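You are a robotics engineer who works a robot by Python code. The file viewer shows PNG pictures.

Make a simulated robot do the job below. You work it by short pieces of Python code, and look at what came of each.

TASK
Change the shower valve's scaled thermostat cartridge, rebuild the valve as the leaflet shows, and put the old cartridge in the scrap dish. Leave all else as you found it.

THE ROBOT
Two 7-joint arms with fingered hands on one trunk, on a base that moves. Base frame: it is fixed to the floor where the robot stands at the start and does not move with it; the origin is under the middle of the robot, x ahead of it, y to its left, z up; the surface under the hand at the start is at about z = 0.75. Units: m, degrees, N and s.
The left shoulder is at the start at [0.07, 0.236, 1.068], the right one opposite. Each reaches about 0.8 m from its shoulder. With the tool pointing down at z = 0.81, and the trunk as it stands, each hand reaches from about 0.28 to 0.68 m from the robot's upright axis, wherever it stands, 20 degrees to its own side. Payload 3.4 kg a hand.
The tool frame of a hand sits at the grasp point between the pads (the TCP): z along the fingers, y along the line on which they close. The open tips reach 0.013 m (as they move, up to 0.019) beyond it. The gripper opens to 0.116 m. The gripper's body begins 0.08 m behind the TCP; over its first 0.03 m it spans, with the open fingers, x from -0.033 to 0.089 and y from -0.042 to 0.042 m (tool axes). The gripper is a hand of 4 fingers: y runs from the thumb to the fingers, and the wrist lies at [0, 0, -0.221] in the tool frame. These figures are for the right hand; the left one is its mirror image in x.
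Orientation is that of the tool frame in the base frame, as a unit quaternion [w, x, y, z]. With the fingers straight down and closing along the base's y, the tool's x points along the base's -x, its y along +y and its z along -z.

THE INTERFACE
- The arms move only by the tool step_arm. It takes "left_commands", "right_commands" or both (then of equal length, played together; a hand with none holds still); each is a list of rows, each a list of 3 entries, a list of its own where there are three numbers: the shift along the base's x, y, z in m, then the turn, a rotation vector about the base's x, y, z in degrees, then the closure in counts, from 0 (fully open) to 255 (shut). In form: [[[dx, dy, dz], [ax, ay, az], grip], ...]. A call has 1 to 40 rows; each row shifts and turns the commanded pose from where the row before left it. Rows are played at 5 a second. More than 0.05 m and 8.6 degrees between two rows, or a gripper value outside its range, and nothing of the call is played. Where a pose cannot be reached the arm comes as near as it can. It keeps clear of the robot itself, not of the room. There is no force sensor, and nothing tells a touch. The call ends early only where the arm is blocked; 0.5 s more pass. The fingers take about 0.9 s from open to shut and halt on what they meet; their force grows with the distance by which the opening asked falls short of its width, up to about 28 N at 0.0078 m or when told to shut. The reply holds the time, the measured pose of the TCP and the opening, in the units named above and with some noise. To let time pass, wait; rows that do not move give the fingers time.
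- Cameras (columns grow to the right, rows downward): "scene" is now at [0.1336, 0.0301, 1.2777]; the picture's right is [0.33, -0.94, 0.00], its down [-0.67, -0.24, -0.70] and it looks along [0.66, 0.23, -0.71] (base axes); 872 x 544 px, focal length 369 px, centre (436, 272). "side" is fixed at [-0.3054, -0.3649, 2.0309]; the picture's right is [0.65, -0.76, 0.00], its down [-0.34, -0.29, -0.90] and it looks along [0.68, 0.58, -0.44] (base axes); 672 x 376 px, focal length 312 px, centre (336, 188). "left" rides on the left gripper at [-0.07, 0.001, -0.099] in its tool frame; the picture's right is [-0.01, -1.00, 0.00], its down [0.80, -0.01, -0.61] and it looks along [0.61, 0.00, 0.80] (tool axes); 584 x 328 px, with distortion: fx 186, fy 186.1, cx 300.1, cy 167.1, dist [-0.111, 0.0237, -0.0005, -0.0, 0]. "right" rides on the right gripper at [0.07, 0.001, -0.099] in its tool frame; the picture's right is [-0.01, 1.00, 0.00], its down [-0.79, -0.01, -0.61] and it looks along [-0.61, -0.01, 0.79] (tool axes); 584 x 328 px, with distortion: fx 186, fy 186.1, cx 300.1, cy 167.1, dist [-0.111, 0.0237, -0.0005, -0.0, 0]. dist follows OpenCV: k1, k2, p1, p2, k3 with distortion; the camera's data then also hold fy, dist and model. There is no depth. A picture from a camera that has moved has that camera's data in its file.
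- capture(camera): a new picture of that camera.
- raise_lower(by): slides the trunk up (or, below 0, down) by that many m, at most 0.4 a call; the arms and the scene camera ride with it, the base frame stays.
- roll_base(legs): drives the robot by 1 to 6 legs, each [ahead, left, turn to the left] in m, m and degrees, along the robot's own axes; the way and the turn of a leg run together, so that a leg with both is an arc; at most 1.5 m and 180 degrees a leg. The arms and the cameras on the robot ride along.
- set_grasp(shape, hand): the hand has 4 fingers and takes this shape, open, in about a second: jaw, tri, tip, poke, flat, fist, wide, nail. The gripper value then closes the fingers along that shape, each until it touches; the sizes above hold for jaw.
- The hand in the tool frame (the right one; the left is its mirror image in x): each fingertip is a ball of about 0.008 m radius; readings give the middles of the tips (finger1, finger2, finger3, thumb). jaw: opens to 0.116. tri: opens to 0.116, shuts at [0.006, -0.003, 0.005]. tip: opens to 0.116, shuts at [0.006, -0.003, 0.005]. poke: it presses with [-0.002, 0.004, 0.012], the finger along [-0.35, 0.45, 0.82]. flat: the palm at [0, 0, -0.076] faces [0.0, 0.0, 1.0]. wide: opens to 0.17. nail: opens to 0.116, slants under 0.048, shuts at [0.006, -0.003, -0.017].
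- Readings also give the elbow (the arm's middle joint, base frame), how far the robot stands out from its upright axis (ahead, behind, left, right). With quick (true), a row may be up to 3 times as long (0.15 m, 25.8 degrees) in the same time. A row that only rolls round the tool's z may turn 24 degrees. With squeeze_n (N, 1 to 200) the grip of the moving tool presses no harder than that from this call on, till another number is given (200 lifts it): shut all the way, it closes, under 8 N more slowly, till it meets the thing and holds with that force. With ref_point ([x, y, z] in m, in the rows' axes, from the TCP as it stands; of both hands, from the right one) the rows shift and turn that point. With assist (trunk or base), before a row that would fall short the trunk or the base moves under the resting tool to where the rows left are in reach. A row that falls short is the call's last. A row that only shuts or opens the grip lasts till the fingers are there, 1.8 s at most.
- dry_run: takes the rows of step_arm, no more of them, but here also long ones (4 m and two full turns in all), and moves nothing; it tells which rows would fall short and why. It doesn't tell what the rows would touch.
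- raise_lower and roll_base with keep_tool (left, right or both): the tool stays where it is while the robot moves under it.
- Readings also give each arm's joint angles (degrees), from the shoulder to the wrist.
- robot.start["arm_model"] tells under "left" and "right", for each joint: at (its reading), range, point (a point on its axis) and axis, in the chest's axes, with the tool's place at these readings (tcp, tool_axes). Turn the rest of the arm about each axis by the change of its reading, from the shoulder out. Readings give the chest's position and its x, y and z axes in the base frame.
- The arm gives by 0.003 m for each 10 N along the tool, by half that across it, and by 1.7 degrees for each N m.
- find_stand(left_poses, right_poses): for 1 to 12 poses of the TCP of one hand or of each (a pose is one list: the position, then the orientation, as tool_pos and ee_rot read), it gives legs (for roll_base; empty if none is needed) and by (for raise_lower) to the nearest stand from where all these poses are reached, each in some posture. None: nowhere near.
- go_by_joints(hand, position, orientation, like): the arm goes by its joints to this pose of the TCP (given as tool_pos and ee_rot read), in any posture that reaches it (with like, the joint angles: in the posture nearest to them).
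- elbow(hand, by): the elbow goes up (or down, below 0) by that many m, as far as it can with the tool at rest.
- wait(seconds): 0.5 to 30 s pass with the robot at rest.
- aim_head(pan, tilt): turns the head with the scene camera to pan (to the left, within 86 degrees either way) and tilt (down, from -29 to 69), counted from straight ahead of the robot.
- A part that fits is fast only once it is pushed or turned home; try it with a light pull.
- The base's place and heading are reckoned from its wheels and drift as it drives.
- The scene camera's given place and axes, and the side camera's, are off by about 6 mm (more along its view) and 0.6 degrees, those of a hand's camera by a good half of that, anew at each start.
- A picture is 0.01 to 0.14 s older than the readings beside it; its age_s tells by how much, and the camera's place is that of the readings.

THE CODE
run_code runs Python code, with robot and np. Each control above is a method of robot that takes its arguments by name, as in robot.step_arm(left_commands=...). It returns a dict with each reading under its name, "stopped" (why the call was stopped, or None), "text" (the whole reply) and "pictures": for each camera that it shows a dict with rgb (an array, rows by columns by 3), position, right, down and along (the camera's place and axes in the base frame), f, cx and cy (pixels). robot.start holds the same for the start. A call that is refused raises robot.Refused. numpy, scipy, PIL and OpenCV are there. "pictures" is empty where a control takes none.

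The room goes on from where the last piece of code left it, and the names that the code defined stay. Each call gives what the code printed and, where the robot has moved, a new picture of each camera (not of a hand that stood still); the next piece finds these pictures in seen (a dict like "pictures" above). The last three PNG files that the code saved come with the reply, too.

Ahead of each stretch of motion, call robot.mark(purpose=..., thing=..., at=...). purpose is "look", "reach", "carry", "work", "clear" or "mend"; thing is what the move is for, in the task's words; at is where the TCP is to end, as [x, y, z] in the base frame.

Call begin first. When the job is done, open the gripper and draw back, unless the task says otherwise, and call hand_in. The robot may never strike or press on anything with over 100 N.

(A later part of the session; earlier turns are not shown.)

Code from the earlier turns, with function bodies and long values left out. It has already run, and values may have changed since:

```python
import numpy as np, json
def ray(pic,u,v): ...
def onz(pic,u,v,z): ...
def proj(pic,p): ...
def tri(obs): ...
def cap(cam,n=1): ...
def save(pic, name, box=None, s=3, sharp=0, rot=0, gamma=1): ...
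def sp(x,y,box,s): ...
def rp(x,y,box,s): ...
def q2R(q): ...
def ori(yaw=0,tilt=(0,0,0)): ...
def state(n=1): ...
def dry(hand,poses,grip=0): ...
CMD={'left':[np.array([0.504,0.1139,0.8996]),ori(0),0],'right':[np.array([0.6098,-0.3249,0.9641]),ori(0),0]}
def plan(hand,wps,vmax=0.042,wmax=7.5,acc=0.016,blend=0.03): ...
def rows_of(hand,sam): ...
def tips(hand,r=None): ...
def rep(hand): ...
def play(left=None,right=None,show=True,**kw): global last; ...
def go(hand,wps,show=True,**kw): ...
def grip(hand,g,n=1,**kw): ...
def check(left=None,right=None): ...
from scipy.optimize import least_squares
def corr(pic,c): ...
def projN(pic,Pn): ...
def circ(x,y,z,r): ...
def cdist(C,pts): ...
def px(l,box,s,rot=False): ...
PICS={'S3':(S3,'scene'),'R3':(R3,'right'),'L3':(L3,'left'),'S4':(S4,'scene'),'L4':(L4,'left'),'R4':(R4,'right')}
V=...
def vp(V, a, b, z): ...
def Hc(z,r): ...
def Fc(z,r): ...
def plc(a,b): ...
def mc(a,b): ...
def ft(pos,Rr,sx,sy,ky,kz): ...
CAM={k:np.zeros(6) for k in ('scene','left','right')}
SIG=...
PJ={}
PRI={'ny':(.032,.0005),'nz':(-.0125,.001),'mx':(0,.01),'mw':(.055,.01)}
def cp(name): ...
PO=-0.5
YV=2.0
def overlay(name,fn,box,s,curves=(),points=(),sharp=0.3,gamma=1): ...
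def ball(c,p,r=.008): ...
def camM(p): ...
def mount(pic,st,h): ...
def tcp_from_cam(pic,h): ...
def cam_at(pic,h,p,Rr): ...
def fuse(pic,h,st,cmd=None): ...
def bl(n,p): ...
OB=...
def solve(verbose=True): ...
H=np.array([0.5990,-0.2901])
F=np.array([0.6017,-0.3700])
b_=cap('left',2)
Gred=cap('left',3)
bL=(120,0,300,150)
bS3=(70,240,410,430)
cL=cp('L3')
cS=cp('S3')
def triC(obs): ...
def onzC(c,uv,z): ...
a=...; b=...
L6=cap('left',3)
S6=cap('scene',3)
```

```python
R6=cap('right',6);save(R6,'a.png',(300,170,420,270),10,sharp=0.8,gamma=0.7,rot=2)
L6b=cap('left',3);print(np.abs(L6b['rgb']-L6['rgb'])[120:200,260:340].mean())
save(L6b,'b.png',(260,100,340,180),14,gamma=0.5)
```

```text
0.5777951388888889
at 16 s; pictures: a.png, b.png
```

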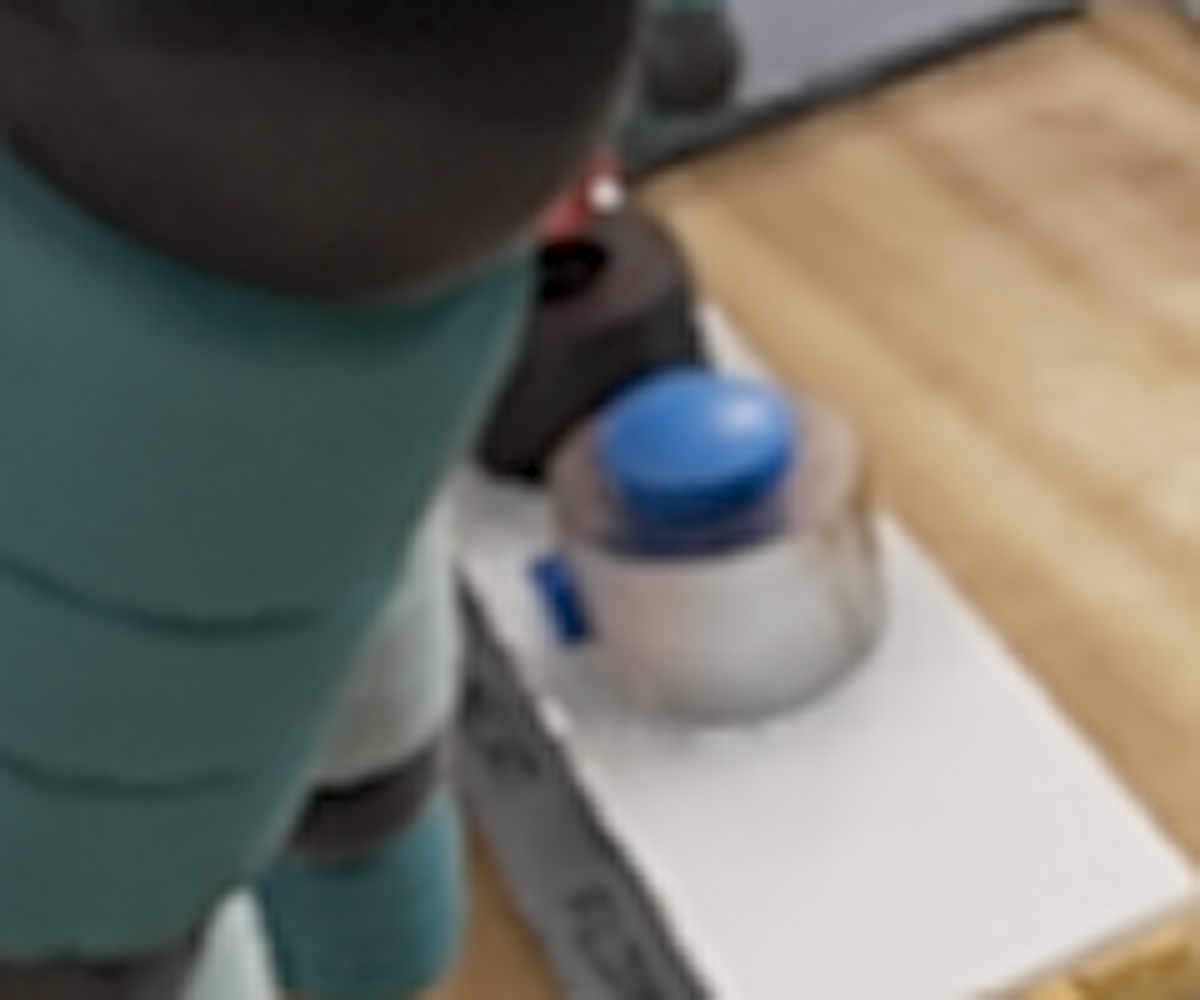

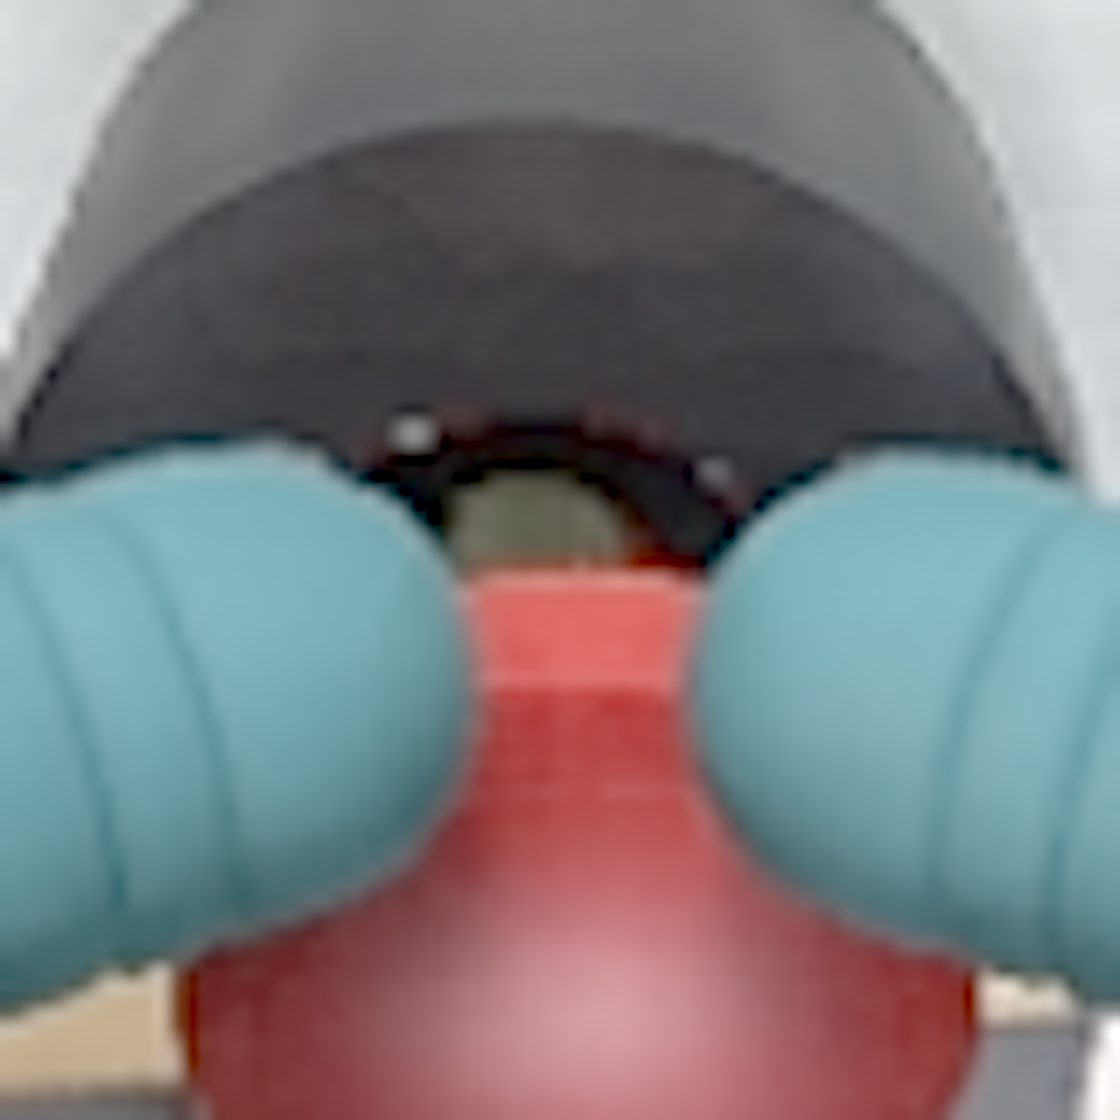

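```python
last=robot.wait(seconds=0.8);rep('left')
L6c=cap('left',3)
def redspan(p,u=301):
    a=p['rgb'][:,u-1:u+2].mean(1);m=a[:,0]-0.5*(a[:,1]+a[:,2]);idx=np.where(m[100:230]>30)[0]+100;return idx.min(),idx.max(),np.round(m[idx.min()-1:idx.min()+2]),np.round(m[idx.max()-1:idx.max()+2])
for p in (Gred,L6b,L6c): print(redspan(p))
```

```text
left t 16.7 pos [ 0.5992 -0.2928  0.874 ] err mm [ 0.2 -2.7 -1. ] rot err [-0.    0.23 -0.05] w 0.008 g 255 stopped None
   tips [[-0.0182, 0.0117, -0.0183], [0.0186, 0.0104, -0.0178], [0.0192, -0.0097, -0.0178], [-0.0188, -0.012, -0.0182]] j [84.1, 9.9, -76.4, 76.5, 81.4, -100.8, 157.1] chest z 1.0671
(np.int64(142), np.int64(197), array([11., 34., 78.]), array([60., 30.,  8.]))
(np.int64(140), np.int64(193), array([ 25.,  64., 112.]), array([50., 33., 14.]))
(np.int64(140), np.int64(193), array([ 26.,  66., 116.]), array([48., 31., 13.]))
at 17 s; pictures: scene, side
```

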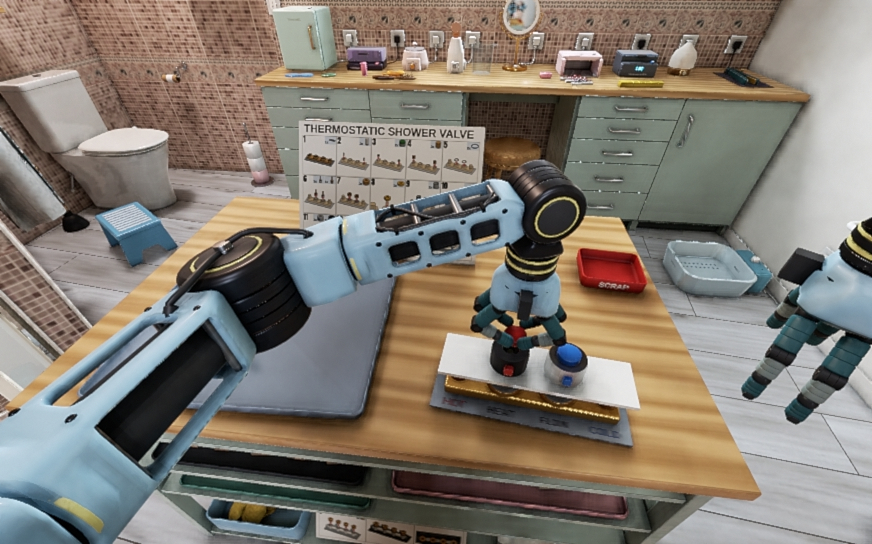

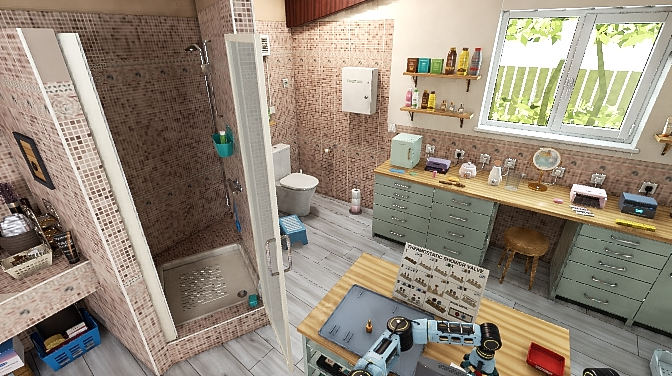

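```python
A=np.array([0.4798,0.3145]);B=np.array([0.4932,0.2412]);YT=11.3
robot.mark(purpose="carry",thing="red cap",at=[0.480,0.3145,0.758])
s=plan('left',[dict(p=(0.585,-0.2,0.882),b=0.04),dict(p=(0.51,0.14,0.86),R=ori(YT),b=0.1),dict(p=(*A,0.81),b=0.03),dict(p=(*A,0.775),v=0.02)],acc=0.012)
check(left=s);play(left=s)
def snapL(name,n=3):
    p=cap('left',n);PICS[name]=(fuse(p,'left',last,CMD['left'][0]),'left');return cp(name)
def snapS(name,n=3):
    PICS[name]=(cap('scene',n),'scene');return cp(name)
c=snapL('L7')
def railpts(C,z=0.760):
    u=np.array([np.cos(np.radians(YT)),np.sin(np.radians(YT))]);w=np.array([-u[1],u[0]])
    return [np.r_[C+a*0.026*u+b*0.010*w,z] for a in(-1,1) for b in (-1,1)]
overlay('L7','a.png',(200,70,480,230),5,points=railpts(A)+railpts(B));print(redspan(c))
```

```text
every row is in reach
left fingertips at the last pose, as now bent (base frame): [[0.496, 0.328, 0.794], [0.459, 0.32, 0.794], [0.463, 0.3, 0.794], [0.501, 0.306, 0.795]]
left t 21.8 pos [0.4803 0.3137 0.7767] err mm [ 0.5 -0.8  1.7] rot err [ 0.22  0.14 -0.28] w 0.0071 g 255 stopped None
   tips [[-0.0182, 0.0117, -0.0183], [0.0187, 0.0091, -0.0182], [0.0192, -0.0097, -0.0178], [-0.0189, -0.01, -0.0182]] j [59.6, 91.1, -72.6, 79.2, 92.8, -77.3, 89.0] chest z 1.0671
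(np.int64(140), np.int64(192), array([30., 72., 99.]), array([63., 48., 21.]))
at 22 s; pictures: scene, left, side, a.png
```

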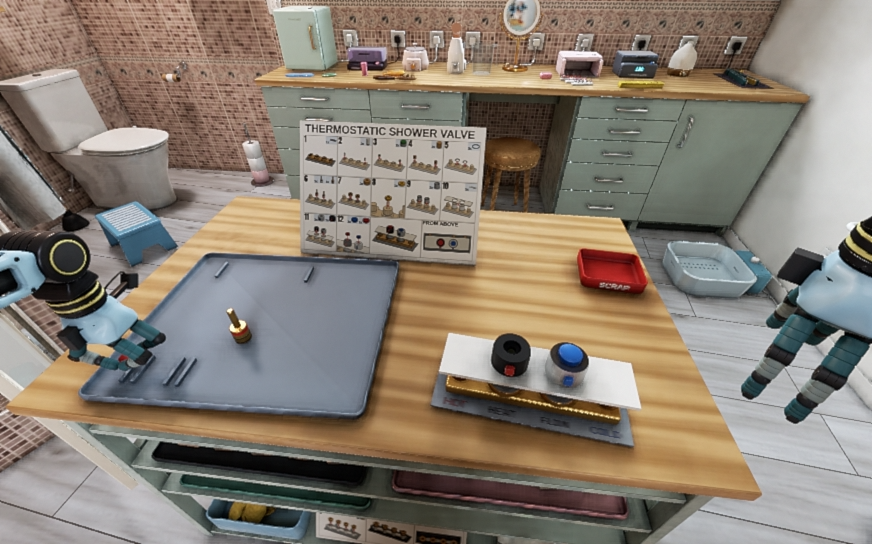

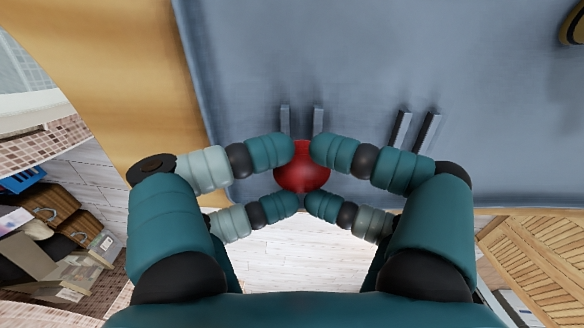

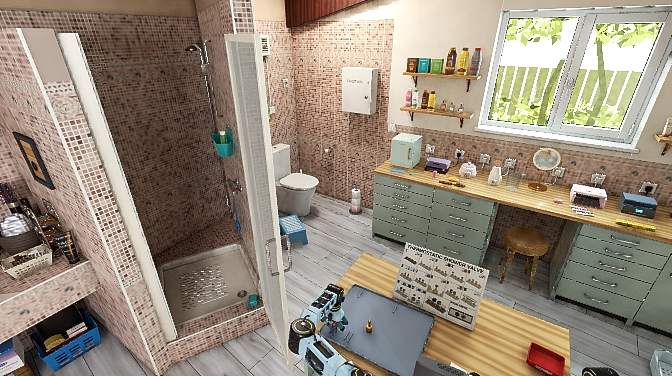

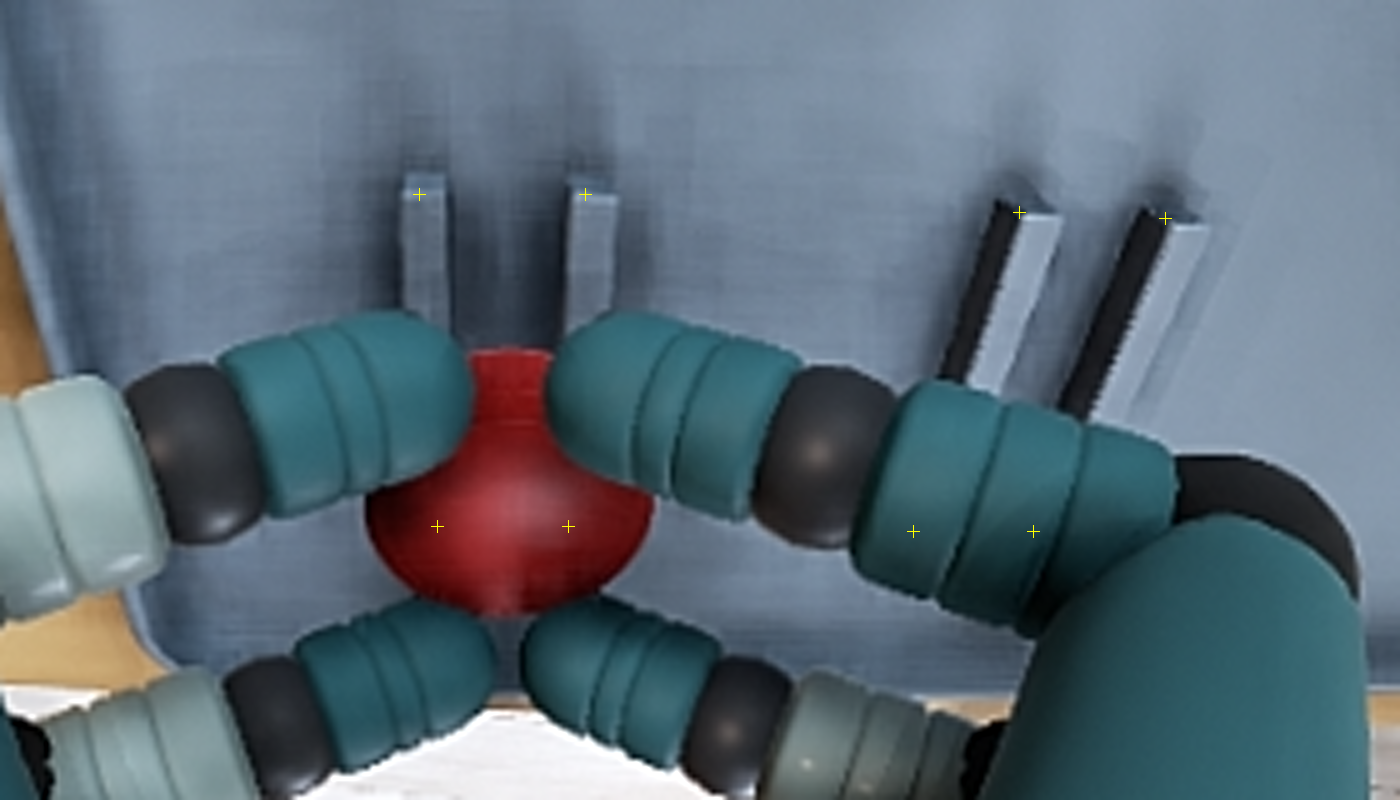

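```python
b7=(200,70,480,230);c7=cp('L7')
for n,a,b,s3 in [('A1far',(120,700),(424,192),(293,465)),('A2far',(205,675),(594,195),(336,467)),('B1far',(460,603),(1043,214),(456,475)),('B2far',(558,577),(1190,225),(502,477))]:
    p,e=triC([(cL,sp(*a,bL,7)),(c7,sp(*b,b7,5))]);print(n,p,np.round(e,4),triC([(cL,sp(*a,bL,7)),(c7,sp(*b,b7,5)),(cS,sp(*s3,bS3,4))])[0])
# rail foot
print(triC([(cL,sp(590,568,bL,7)),(c7,sp(1180,205,b7,5))]))
S7=snapS('S7',4);save(S7,'a.png',(60,300,280,410),6,sharp=0.5)
save(S7,'b.png',(480,320,600,400),10,sharp=0.5,gamma=0.6)
```

```text
A1far [0.5041 0.3289 0.7623] [0.0004 0.0004] [0.5036 0.329  0.7602]
A2far [0.5078 0.3091 0.7623] [0.0003 0.0003] [0.5073 0.3091 0.7606]
B1far [0.5178 0.2546 0.7625] [0.0001 0.0001] [0.5171 0.2544 0.7611]
B2far [0.5214 0.2351 0.7629] [0.0001 0.0001] [0.5208 0.2345 0.7614]
(array([0.5216, 0.2323, 0.7562]), [0.0003285203347244252, 0.0003285203347247227])
at 22 s; pictures: a.png, b.png
```

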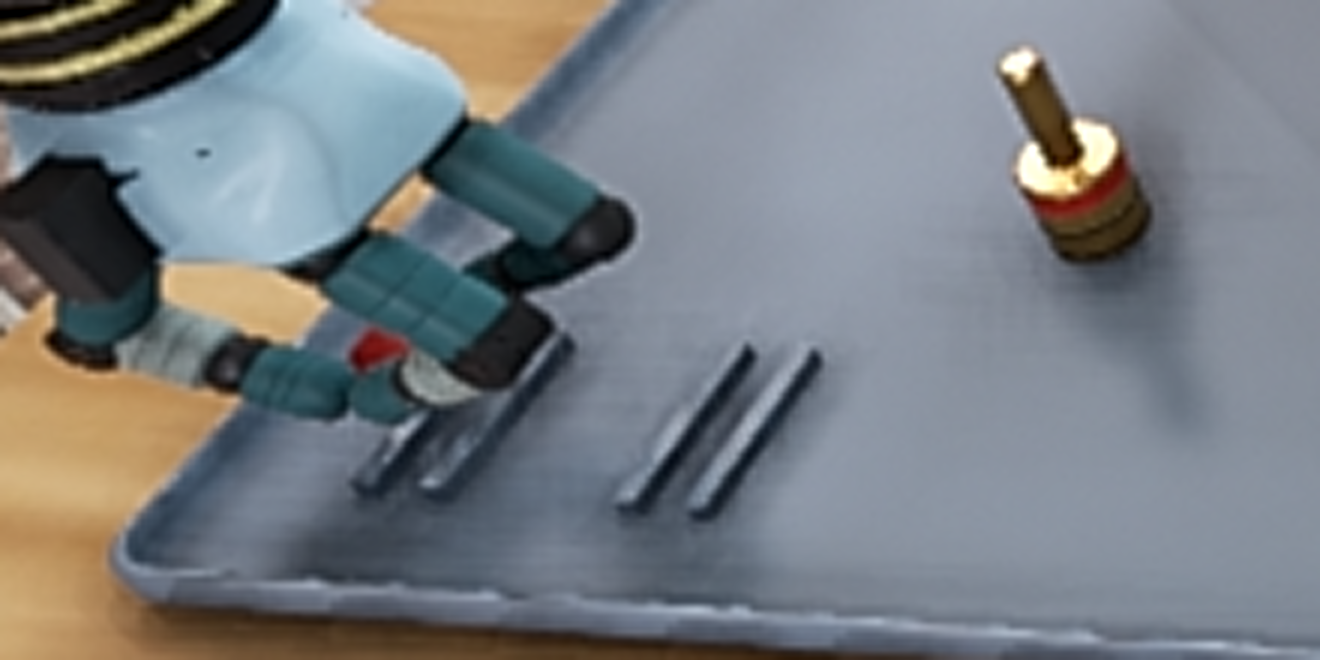

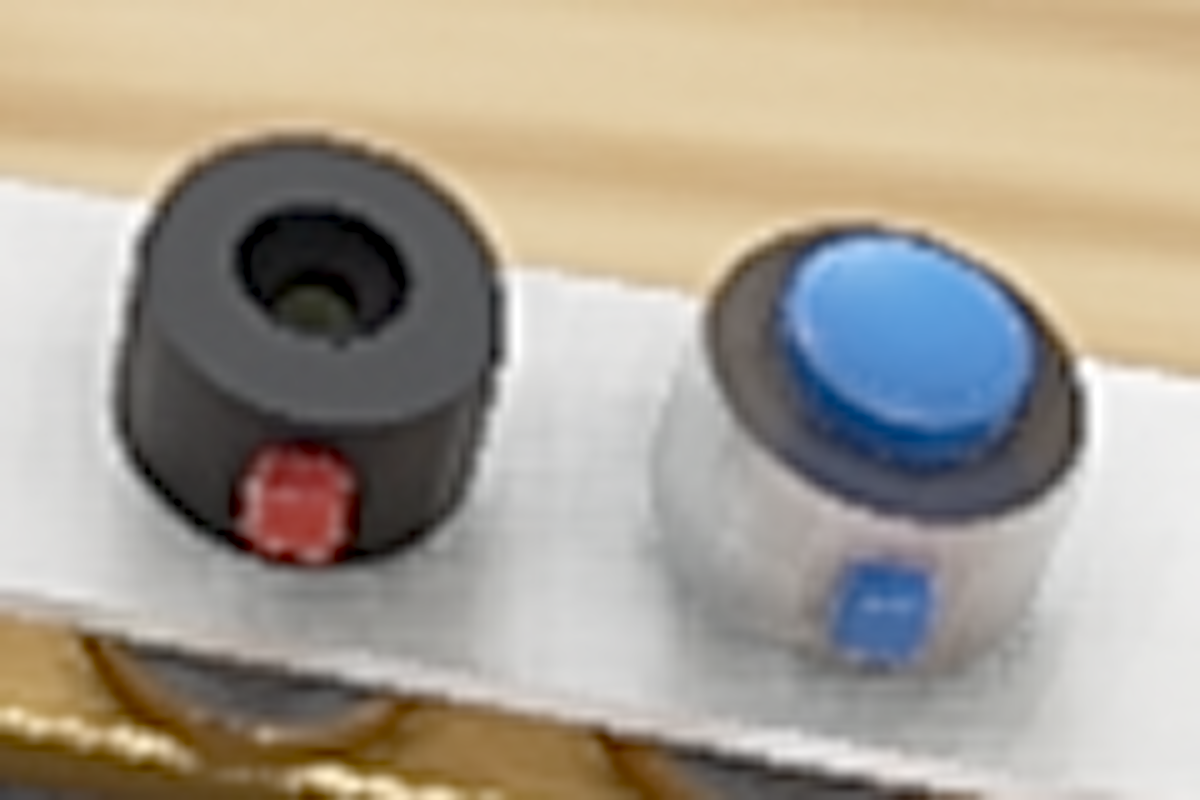

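```python
A=np.array([0.4803,0.3139]);B=np.array([0.4939,0.2397])
go('left',[dict(p=(*A,0.7595),v=0.005)])
c=snapL('L8');print(redspan(c),c['tcp'])
overlay('L8','a.png',(200,70,480,230),5,points=railpts(A,.762)+railpts(B,.762))
```

```text
left t 22.9 pos [0.4802 0.3129 0.7633] err mm [-0.1 -1.   3.8] rot err [ 0.23  0.02 -0.28] w 0.0072 g 255 stopped None
   tips [[-0.0182, 0.0117, -0.0183], [0.0187, 0.0091, -0.0182], [0.0195, -0.0087, -0.019], [-0.0189, -0.01, -0.0182]] j [58.5, 90.2, -73.4, 78.3, 93.0, -75.3, 88.8] chest z 1.0659
(np.int64(140), np.int64(192), array([22., 62., 90.]), array([64., 51., 27.])) [0.4806 0.3131 0.7621]
at 23 s; pictures: scene, left, side, a.png
```

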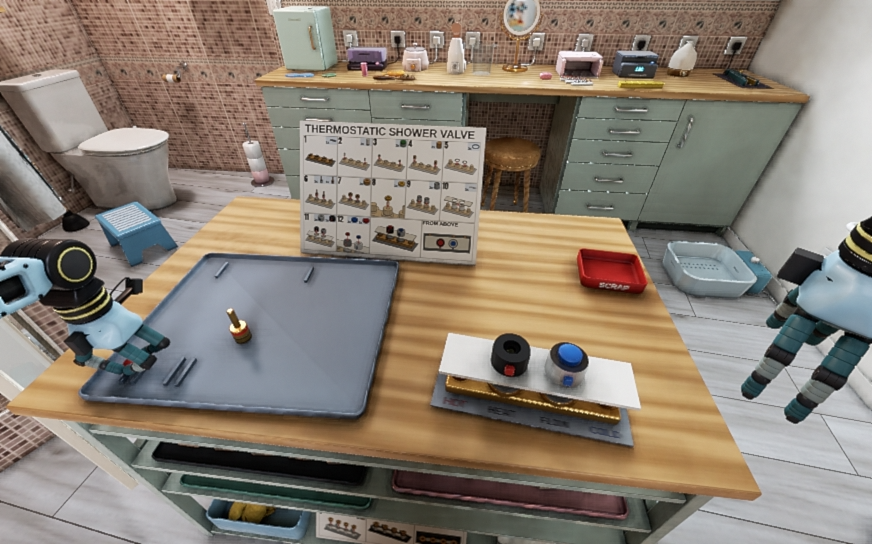

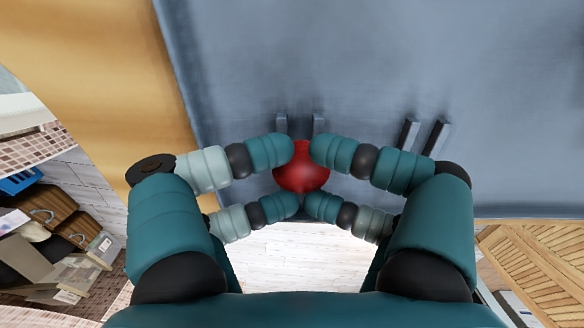

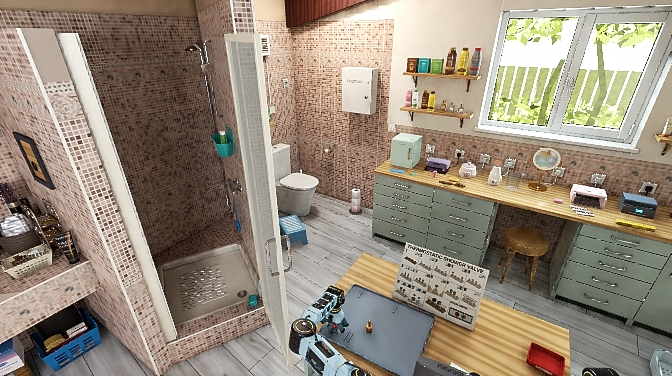

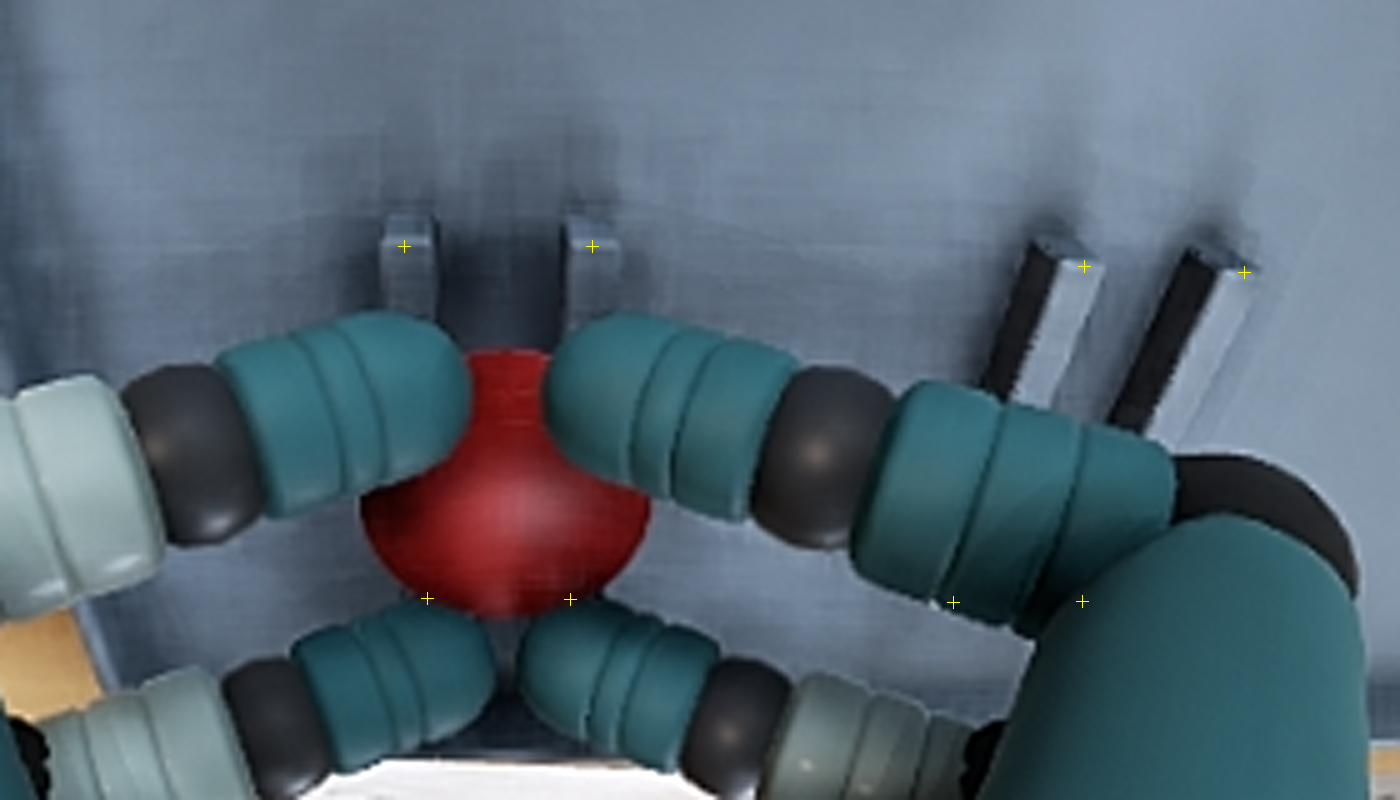

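```python
robot.mark(purpose="clear",thing="red cap",at=[0.480,0.314,0.79])
play(left=[(np.r_[A,0.7625],ori(YT),255),(np.r_[A,0.7635],ori(YT),195),(np.r_[A,0.7635],ori(YT),195)])
c=snapL('L9');save(c,'a.png',(200,70,400,230),5)
robot.mark(purpose="reach",thing="blue cap",at=[0.6017,-0.370,0.849])
s=plan('left',[dict(p=(*A,0.83),b=0.04,v=0.03),dict(p=(0.51,0.14,0.87),b=0.1),dict(p=(0.595,-0.28,0.89),R=ori(YV),b=0.05),dict(p=(*F,0.888),b=0.015),dict(p=(*F,0.866),v=0.015)],acc=0.014)
check(left=s);play(left=s)
c=snapL('L10')
overlay('L10','b.png',(210,70,400,230),6,[Fc('zc','rc')(V),Fc('zk','rk')(V),Fc('zk0','rk')(V)])
save(snapS('S10'),'c.png',(80,320,260,410),7,sharp=.5)
```

```text
left t 24.0 pos [0.4817 0.3137 0.7656] err mm [ 1.4 -0.2  2.1] rot err [ 0.22  0.14 -0.28] w 0.0271 g 195 stopped None
   tips [[-0.019, 0.0207, -0.0167], [0.0193, 0.0207, -0.0186], [0.0194, -0.021, -0.0187], [-0.0192, -0.0214, -0.0185]] j [58.5, 90.4, -73.2, 78.6, 93.0, -75.6, 88.9] chest z 1.0664
every row is in reach
left fingertips at the last pose, as now bent (base frame): [[0.62, -0.349, 0.884], [0.582, -0.351, 0.885], [0.583, -0.393, 0.885], [0.621, -0.392, 0.885]]
left t 30.0 pos [ 0.6002 -0.3722  0.865 ] err mm [-1.5 -2.2 -1. ] rot err [-0.    0.11 -0.05] w 0.0274 g 195 stopped None
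   tips [[-0.019, 0.0207, -0.0167], [0.0194, 0.0203, -0.0174], [0.0193, -0.0221, -0.0181], [-0.0192, -0.0214, -0.0185]] j [83.8, -7.2, -76.8, 58.1, 77.2, -98.4, 155.5] chest z 1.0715
at 30 s; pictures: scene, left, side, a.png, b.png, c.png
```

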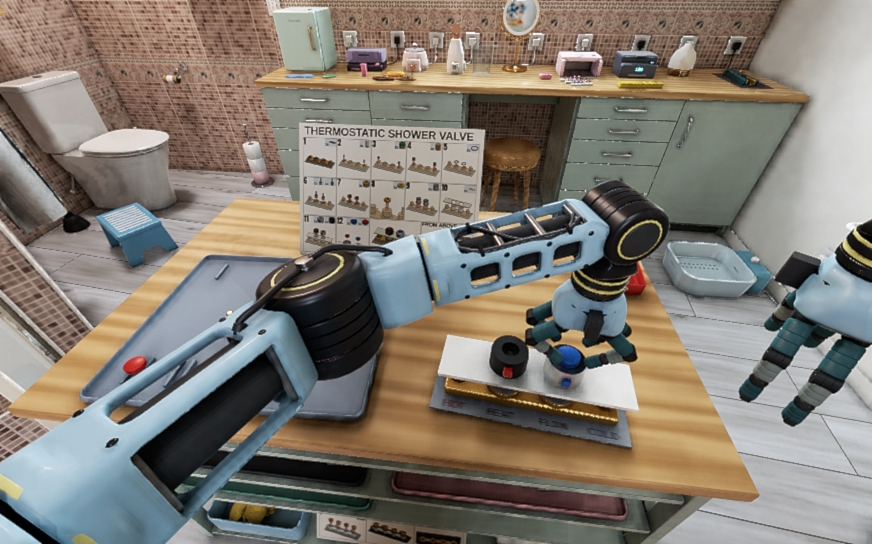

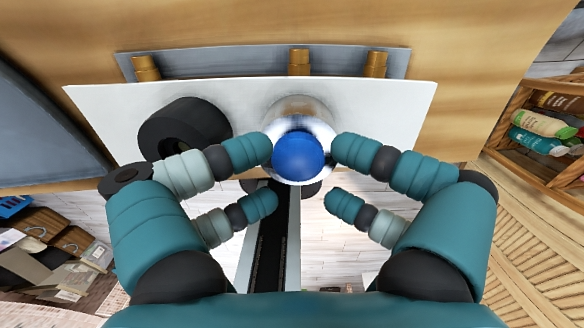

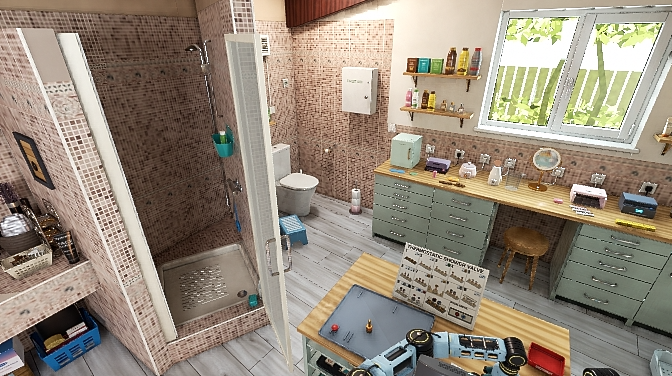

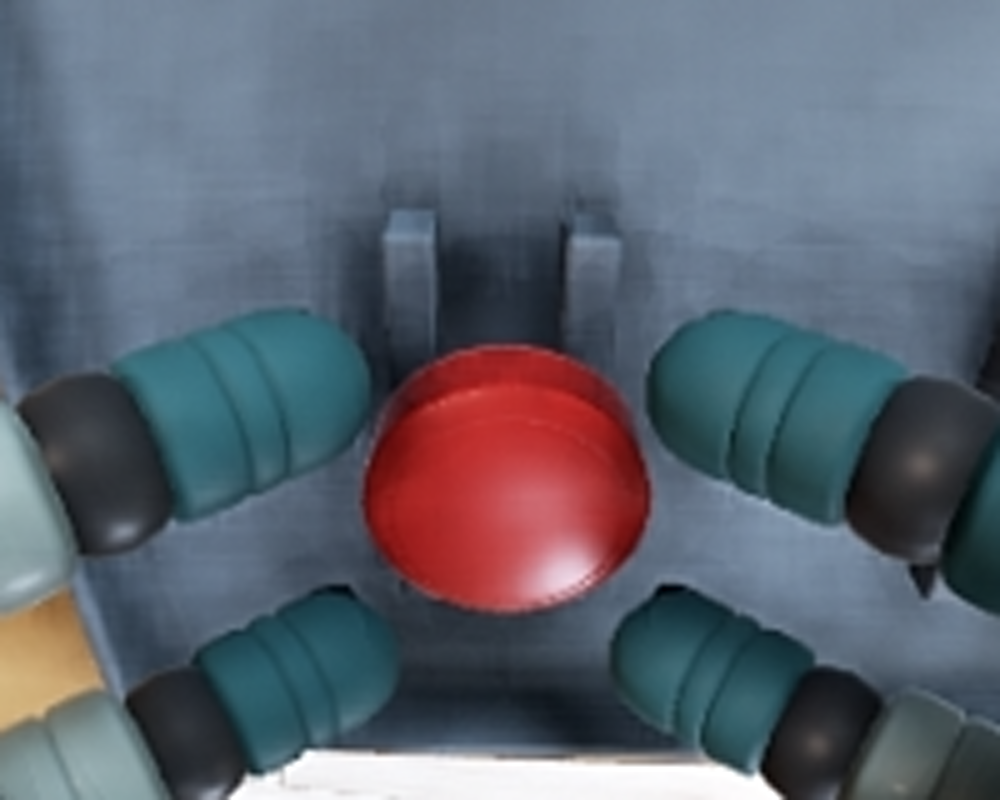

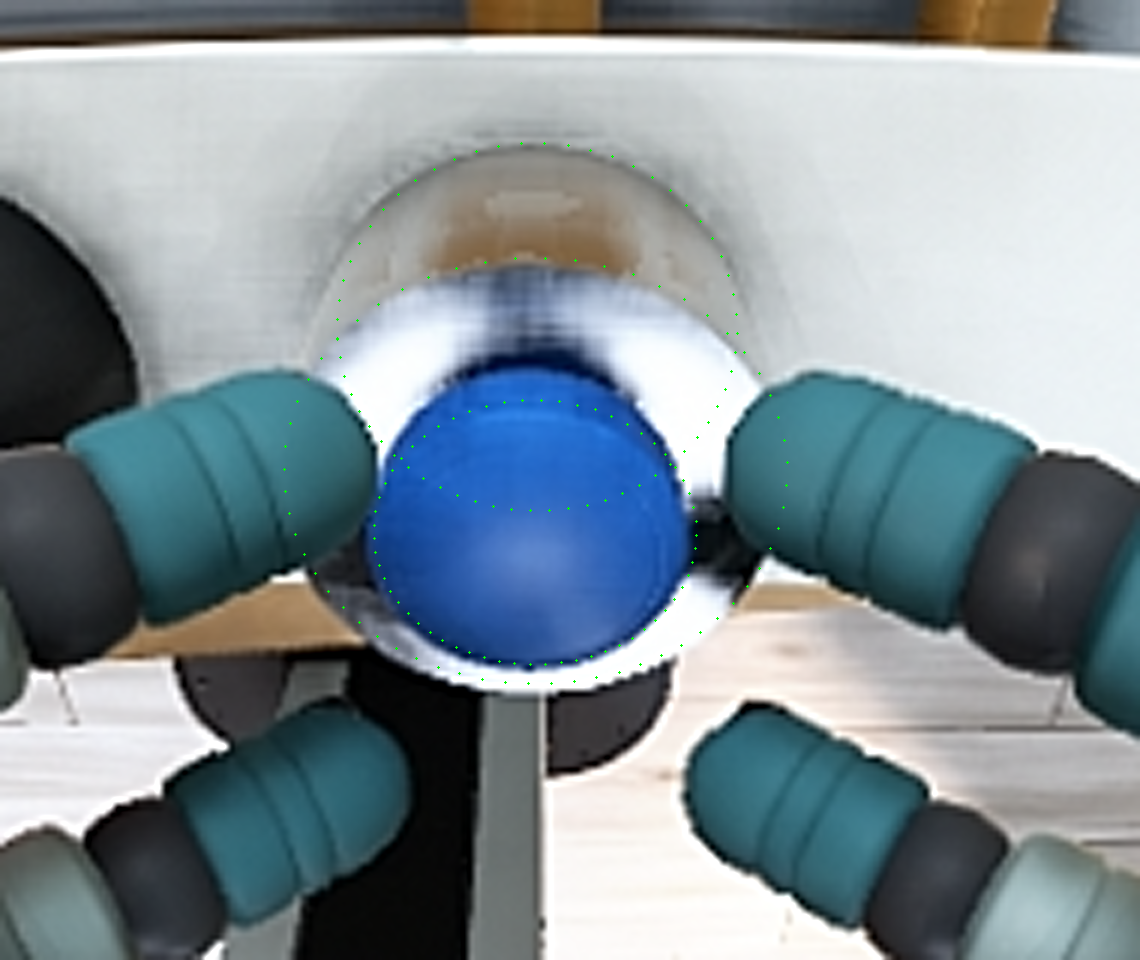

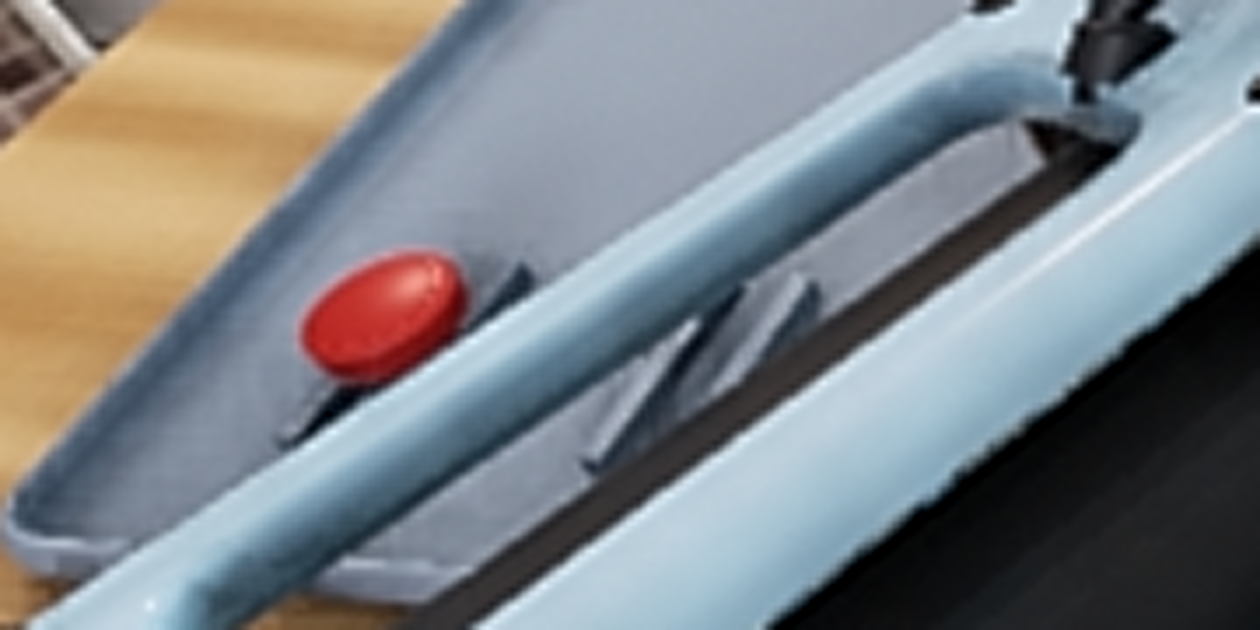

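```python
Fc_=np.array([0.6021,-0.3680])
go('left',[dict(p=(*Fc_,0.860),v=0.008),dict(p=(*Fc_,0.8492),v=0.006)])
grip('left',255,squeeze_n=12)
def bluespan(p,u=301):
    a=p['rgb'][:,u-1:u+2].mean(1);m=a[:,2]-a[:,0];idx=np.where(m[100:230]>60)[0]+100;return idx.min(),idx.max()
Gblue=snapL('L11');save(Gblue,'a.png',(210,90,400,240),6);print(bluespan(Gblue),Gblue['tcp'])
robot.mark(purpose="work",thing="blue cap",at=[0.602,-0.370,0.875])
go('left',[dict(p=(*Fc_,0.860),v=0.003),dict(p=(*Fc_,0.875),v=0.008)])
c=snapL('L12');save(c,'b.png',(210,90,400,240),6);print(bluespan(c),c['tcp'])
```

```text
left t 30.9 pos [ 0.6019 -0.3695  0.852 ] err mm [-0.2 -1.5  2.8] rot err [ 0.    0.   -0.17] w 0.0279 g 195 stopped None
   tips [[-0.0191, 0.0208, -0.0174], [0.0188, 0.021, -0.0175], [0.0193, -0.0221, -0.0181], [-0.0192, -0.0214, -0.0185]] j [82.3, -6.3, -78.4, 58.8, 76.8, -96.5, 155.5] chest z 1.0771
left t 31.8 pos [ 0.6016 -0.3694  0.8517] err mm [-0.5 -1.4  2.5] rot err [0.   0.   0.06] w 0.0197 g 255 stopped None
   tips [[-0.0193, 0.0142, -0.017], [0.0193, 0.0135, -0.0178], [0.0187, -0.0137, -0.0192], [-0.0189, -0.0205, -0.0177]] j [82.3, -6.4, -78.4, 58.8, 76.9, -96.5, 155.5] chest z 1.0769
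(np.int64(142), np.int64(196)) [ 0.6014 -0.3685  0.8512]
left t 33.5 pos [ 0.6022 -0.3684  0.877 ] err mm [ 0.1 -0.4  2. ] rot err [0.11 0.12 0.06] w 0.0125 g 255 stopped None
   tips [[-0.0188, 0.0089, -0.019], [0.0196, 0.0074, -0.0207], [0.0185, -0.0106, -0.0182], [-0.019, -0.016, -0.0207]] j [84.5, -6.6, -76.4, 58.7, 77.7, -99.1, 155.5] chest z 1.0762
(np.int64(109), np.int64(195)) [ 0.6017 -0.3686  0.8763]
at 34 s; pictures: scene, left, side, a.png, b.png
```

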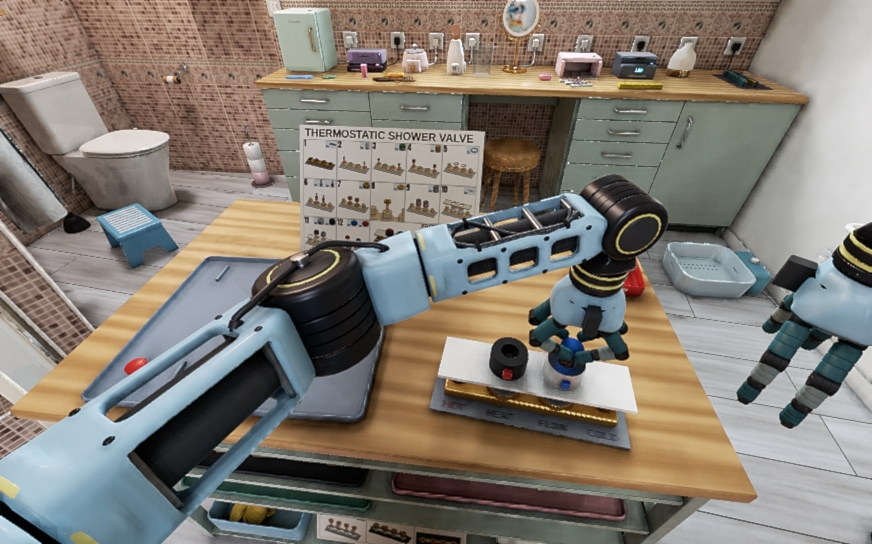

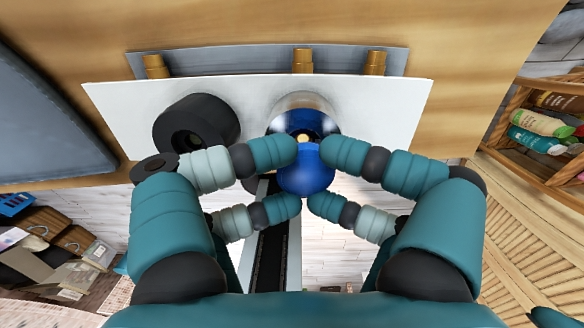

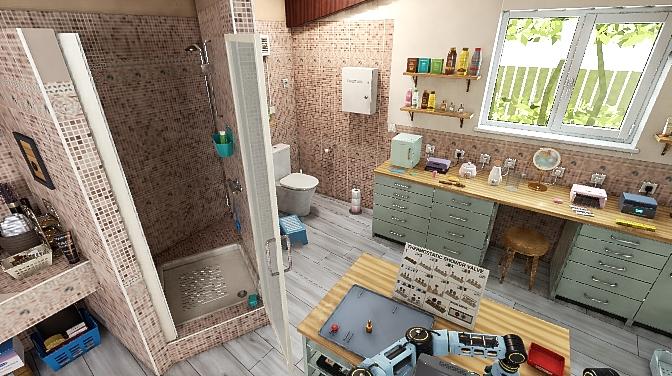

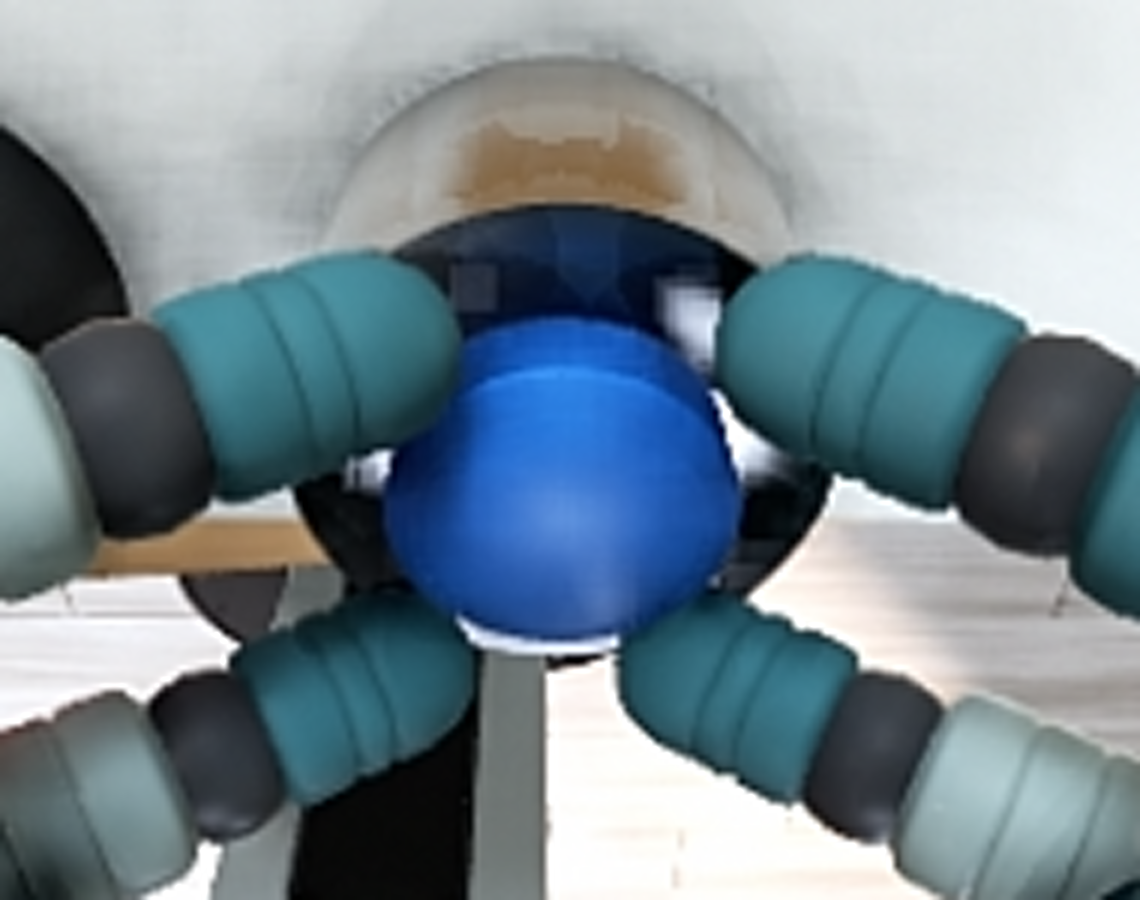

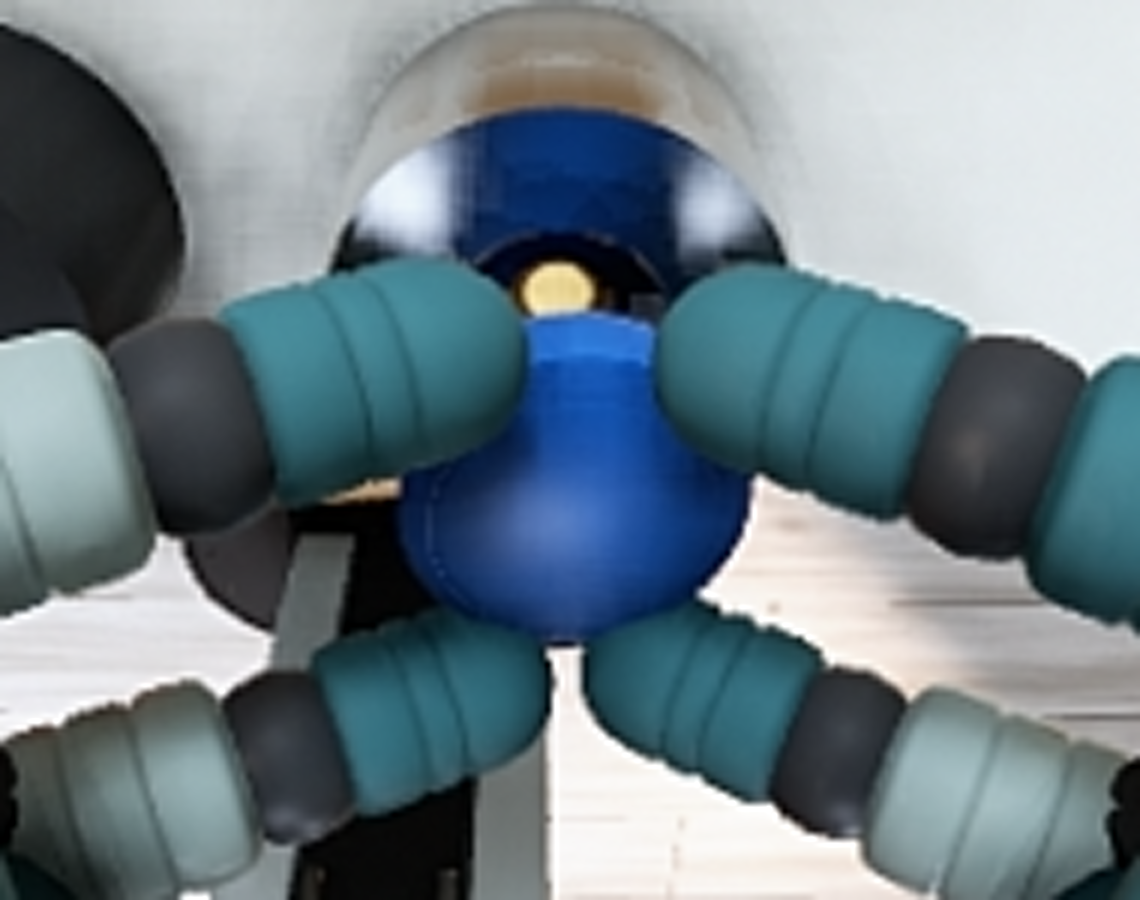

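```python
robot.mark(purpose="carry",thing="blue cap",at=[0.494,0.242,0.762])
wl=np.array([-np.sin(np.radians(YT)),np.cos(np.radians(YT))])
Bc=B+0.002*wl
s=plan('left',[dict(p=(0.59,-0.28,0.885),b=0.04),dict(p=(0.505,0.10,0.86),R=ori(YT),b=0.08),dict(p=(*Bc,0.815),b=0.03),dict(p=(*Bc,0.775),v=0.02)],acc=0.012)
play(left=s)
c=snapL('L13')
overlay('L13','a.png',(160,70,400,230),6,points=railpts(A,.762)+railpts(B,.762))
```

```text
left t 38.9 pos [0.4922 0.24   0.7751] err mm [-1.3 -1.7  0.1] rot err [ 0.09  0.24 -0.05] w 0.0084 g 255 stopped None
   tips [[-0.0193, 0.0096, -0.0169], [0.0189, 0.0043, -0.0208], [0.0191, -0.01, -0.0179], [-0.0192, -0.0151, -0.0188]] j [56.0, 91.1, -68.5, 93.2, 89.8, -77.5, 103.4] chest z 1.0672
at 39 s; pictures: scene, left, side, a.png
```

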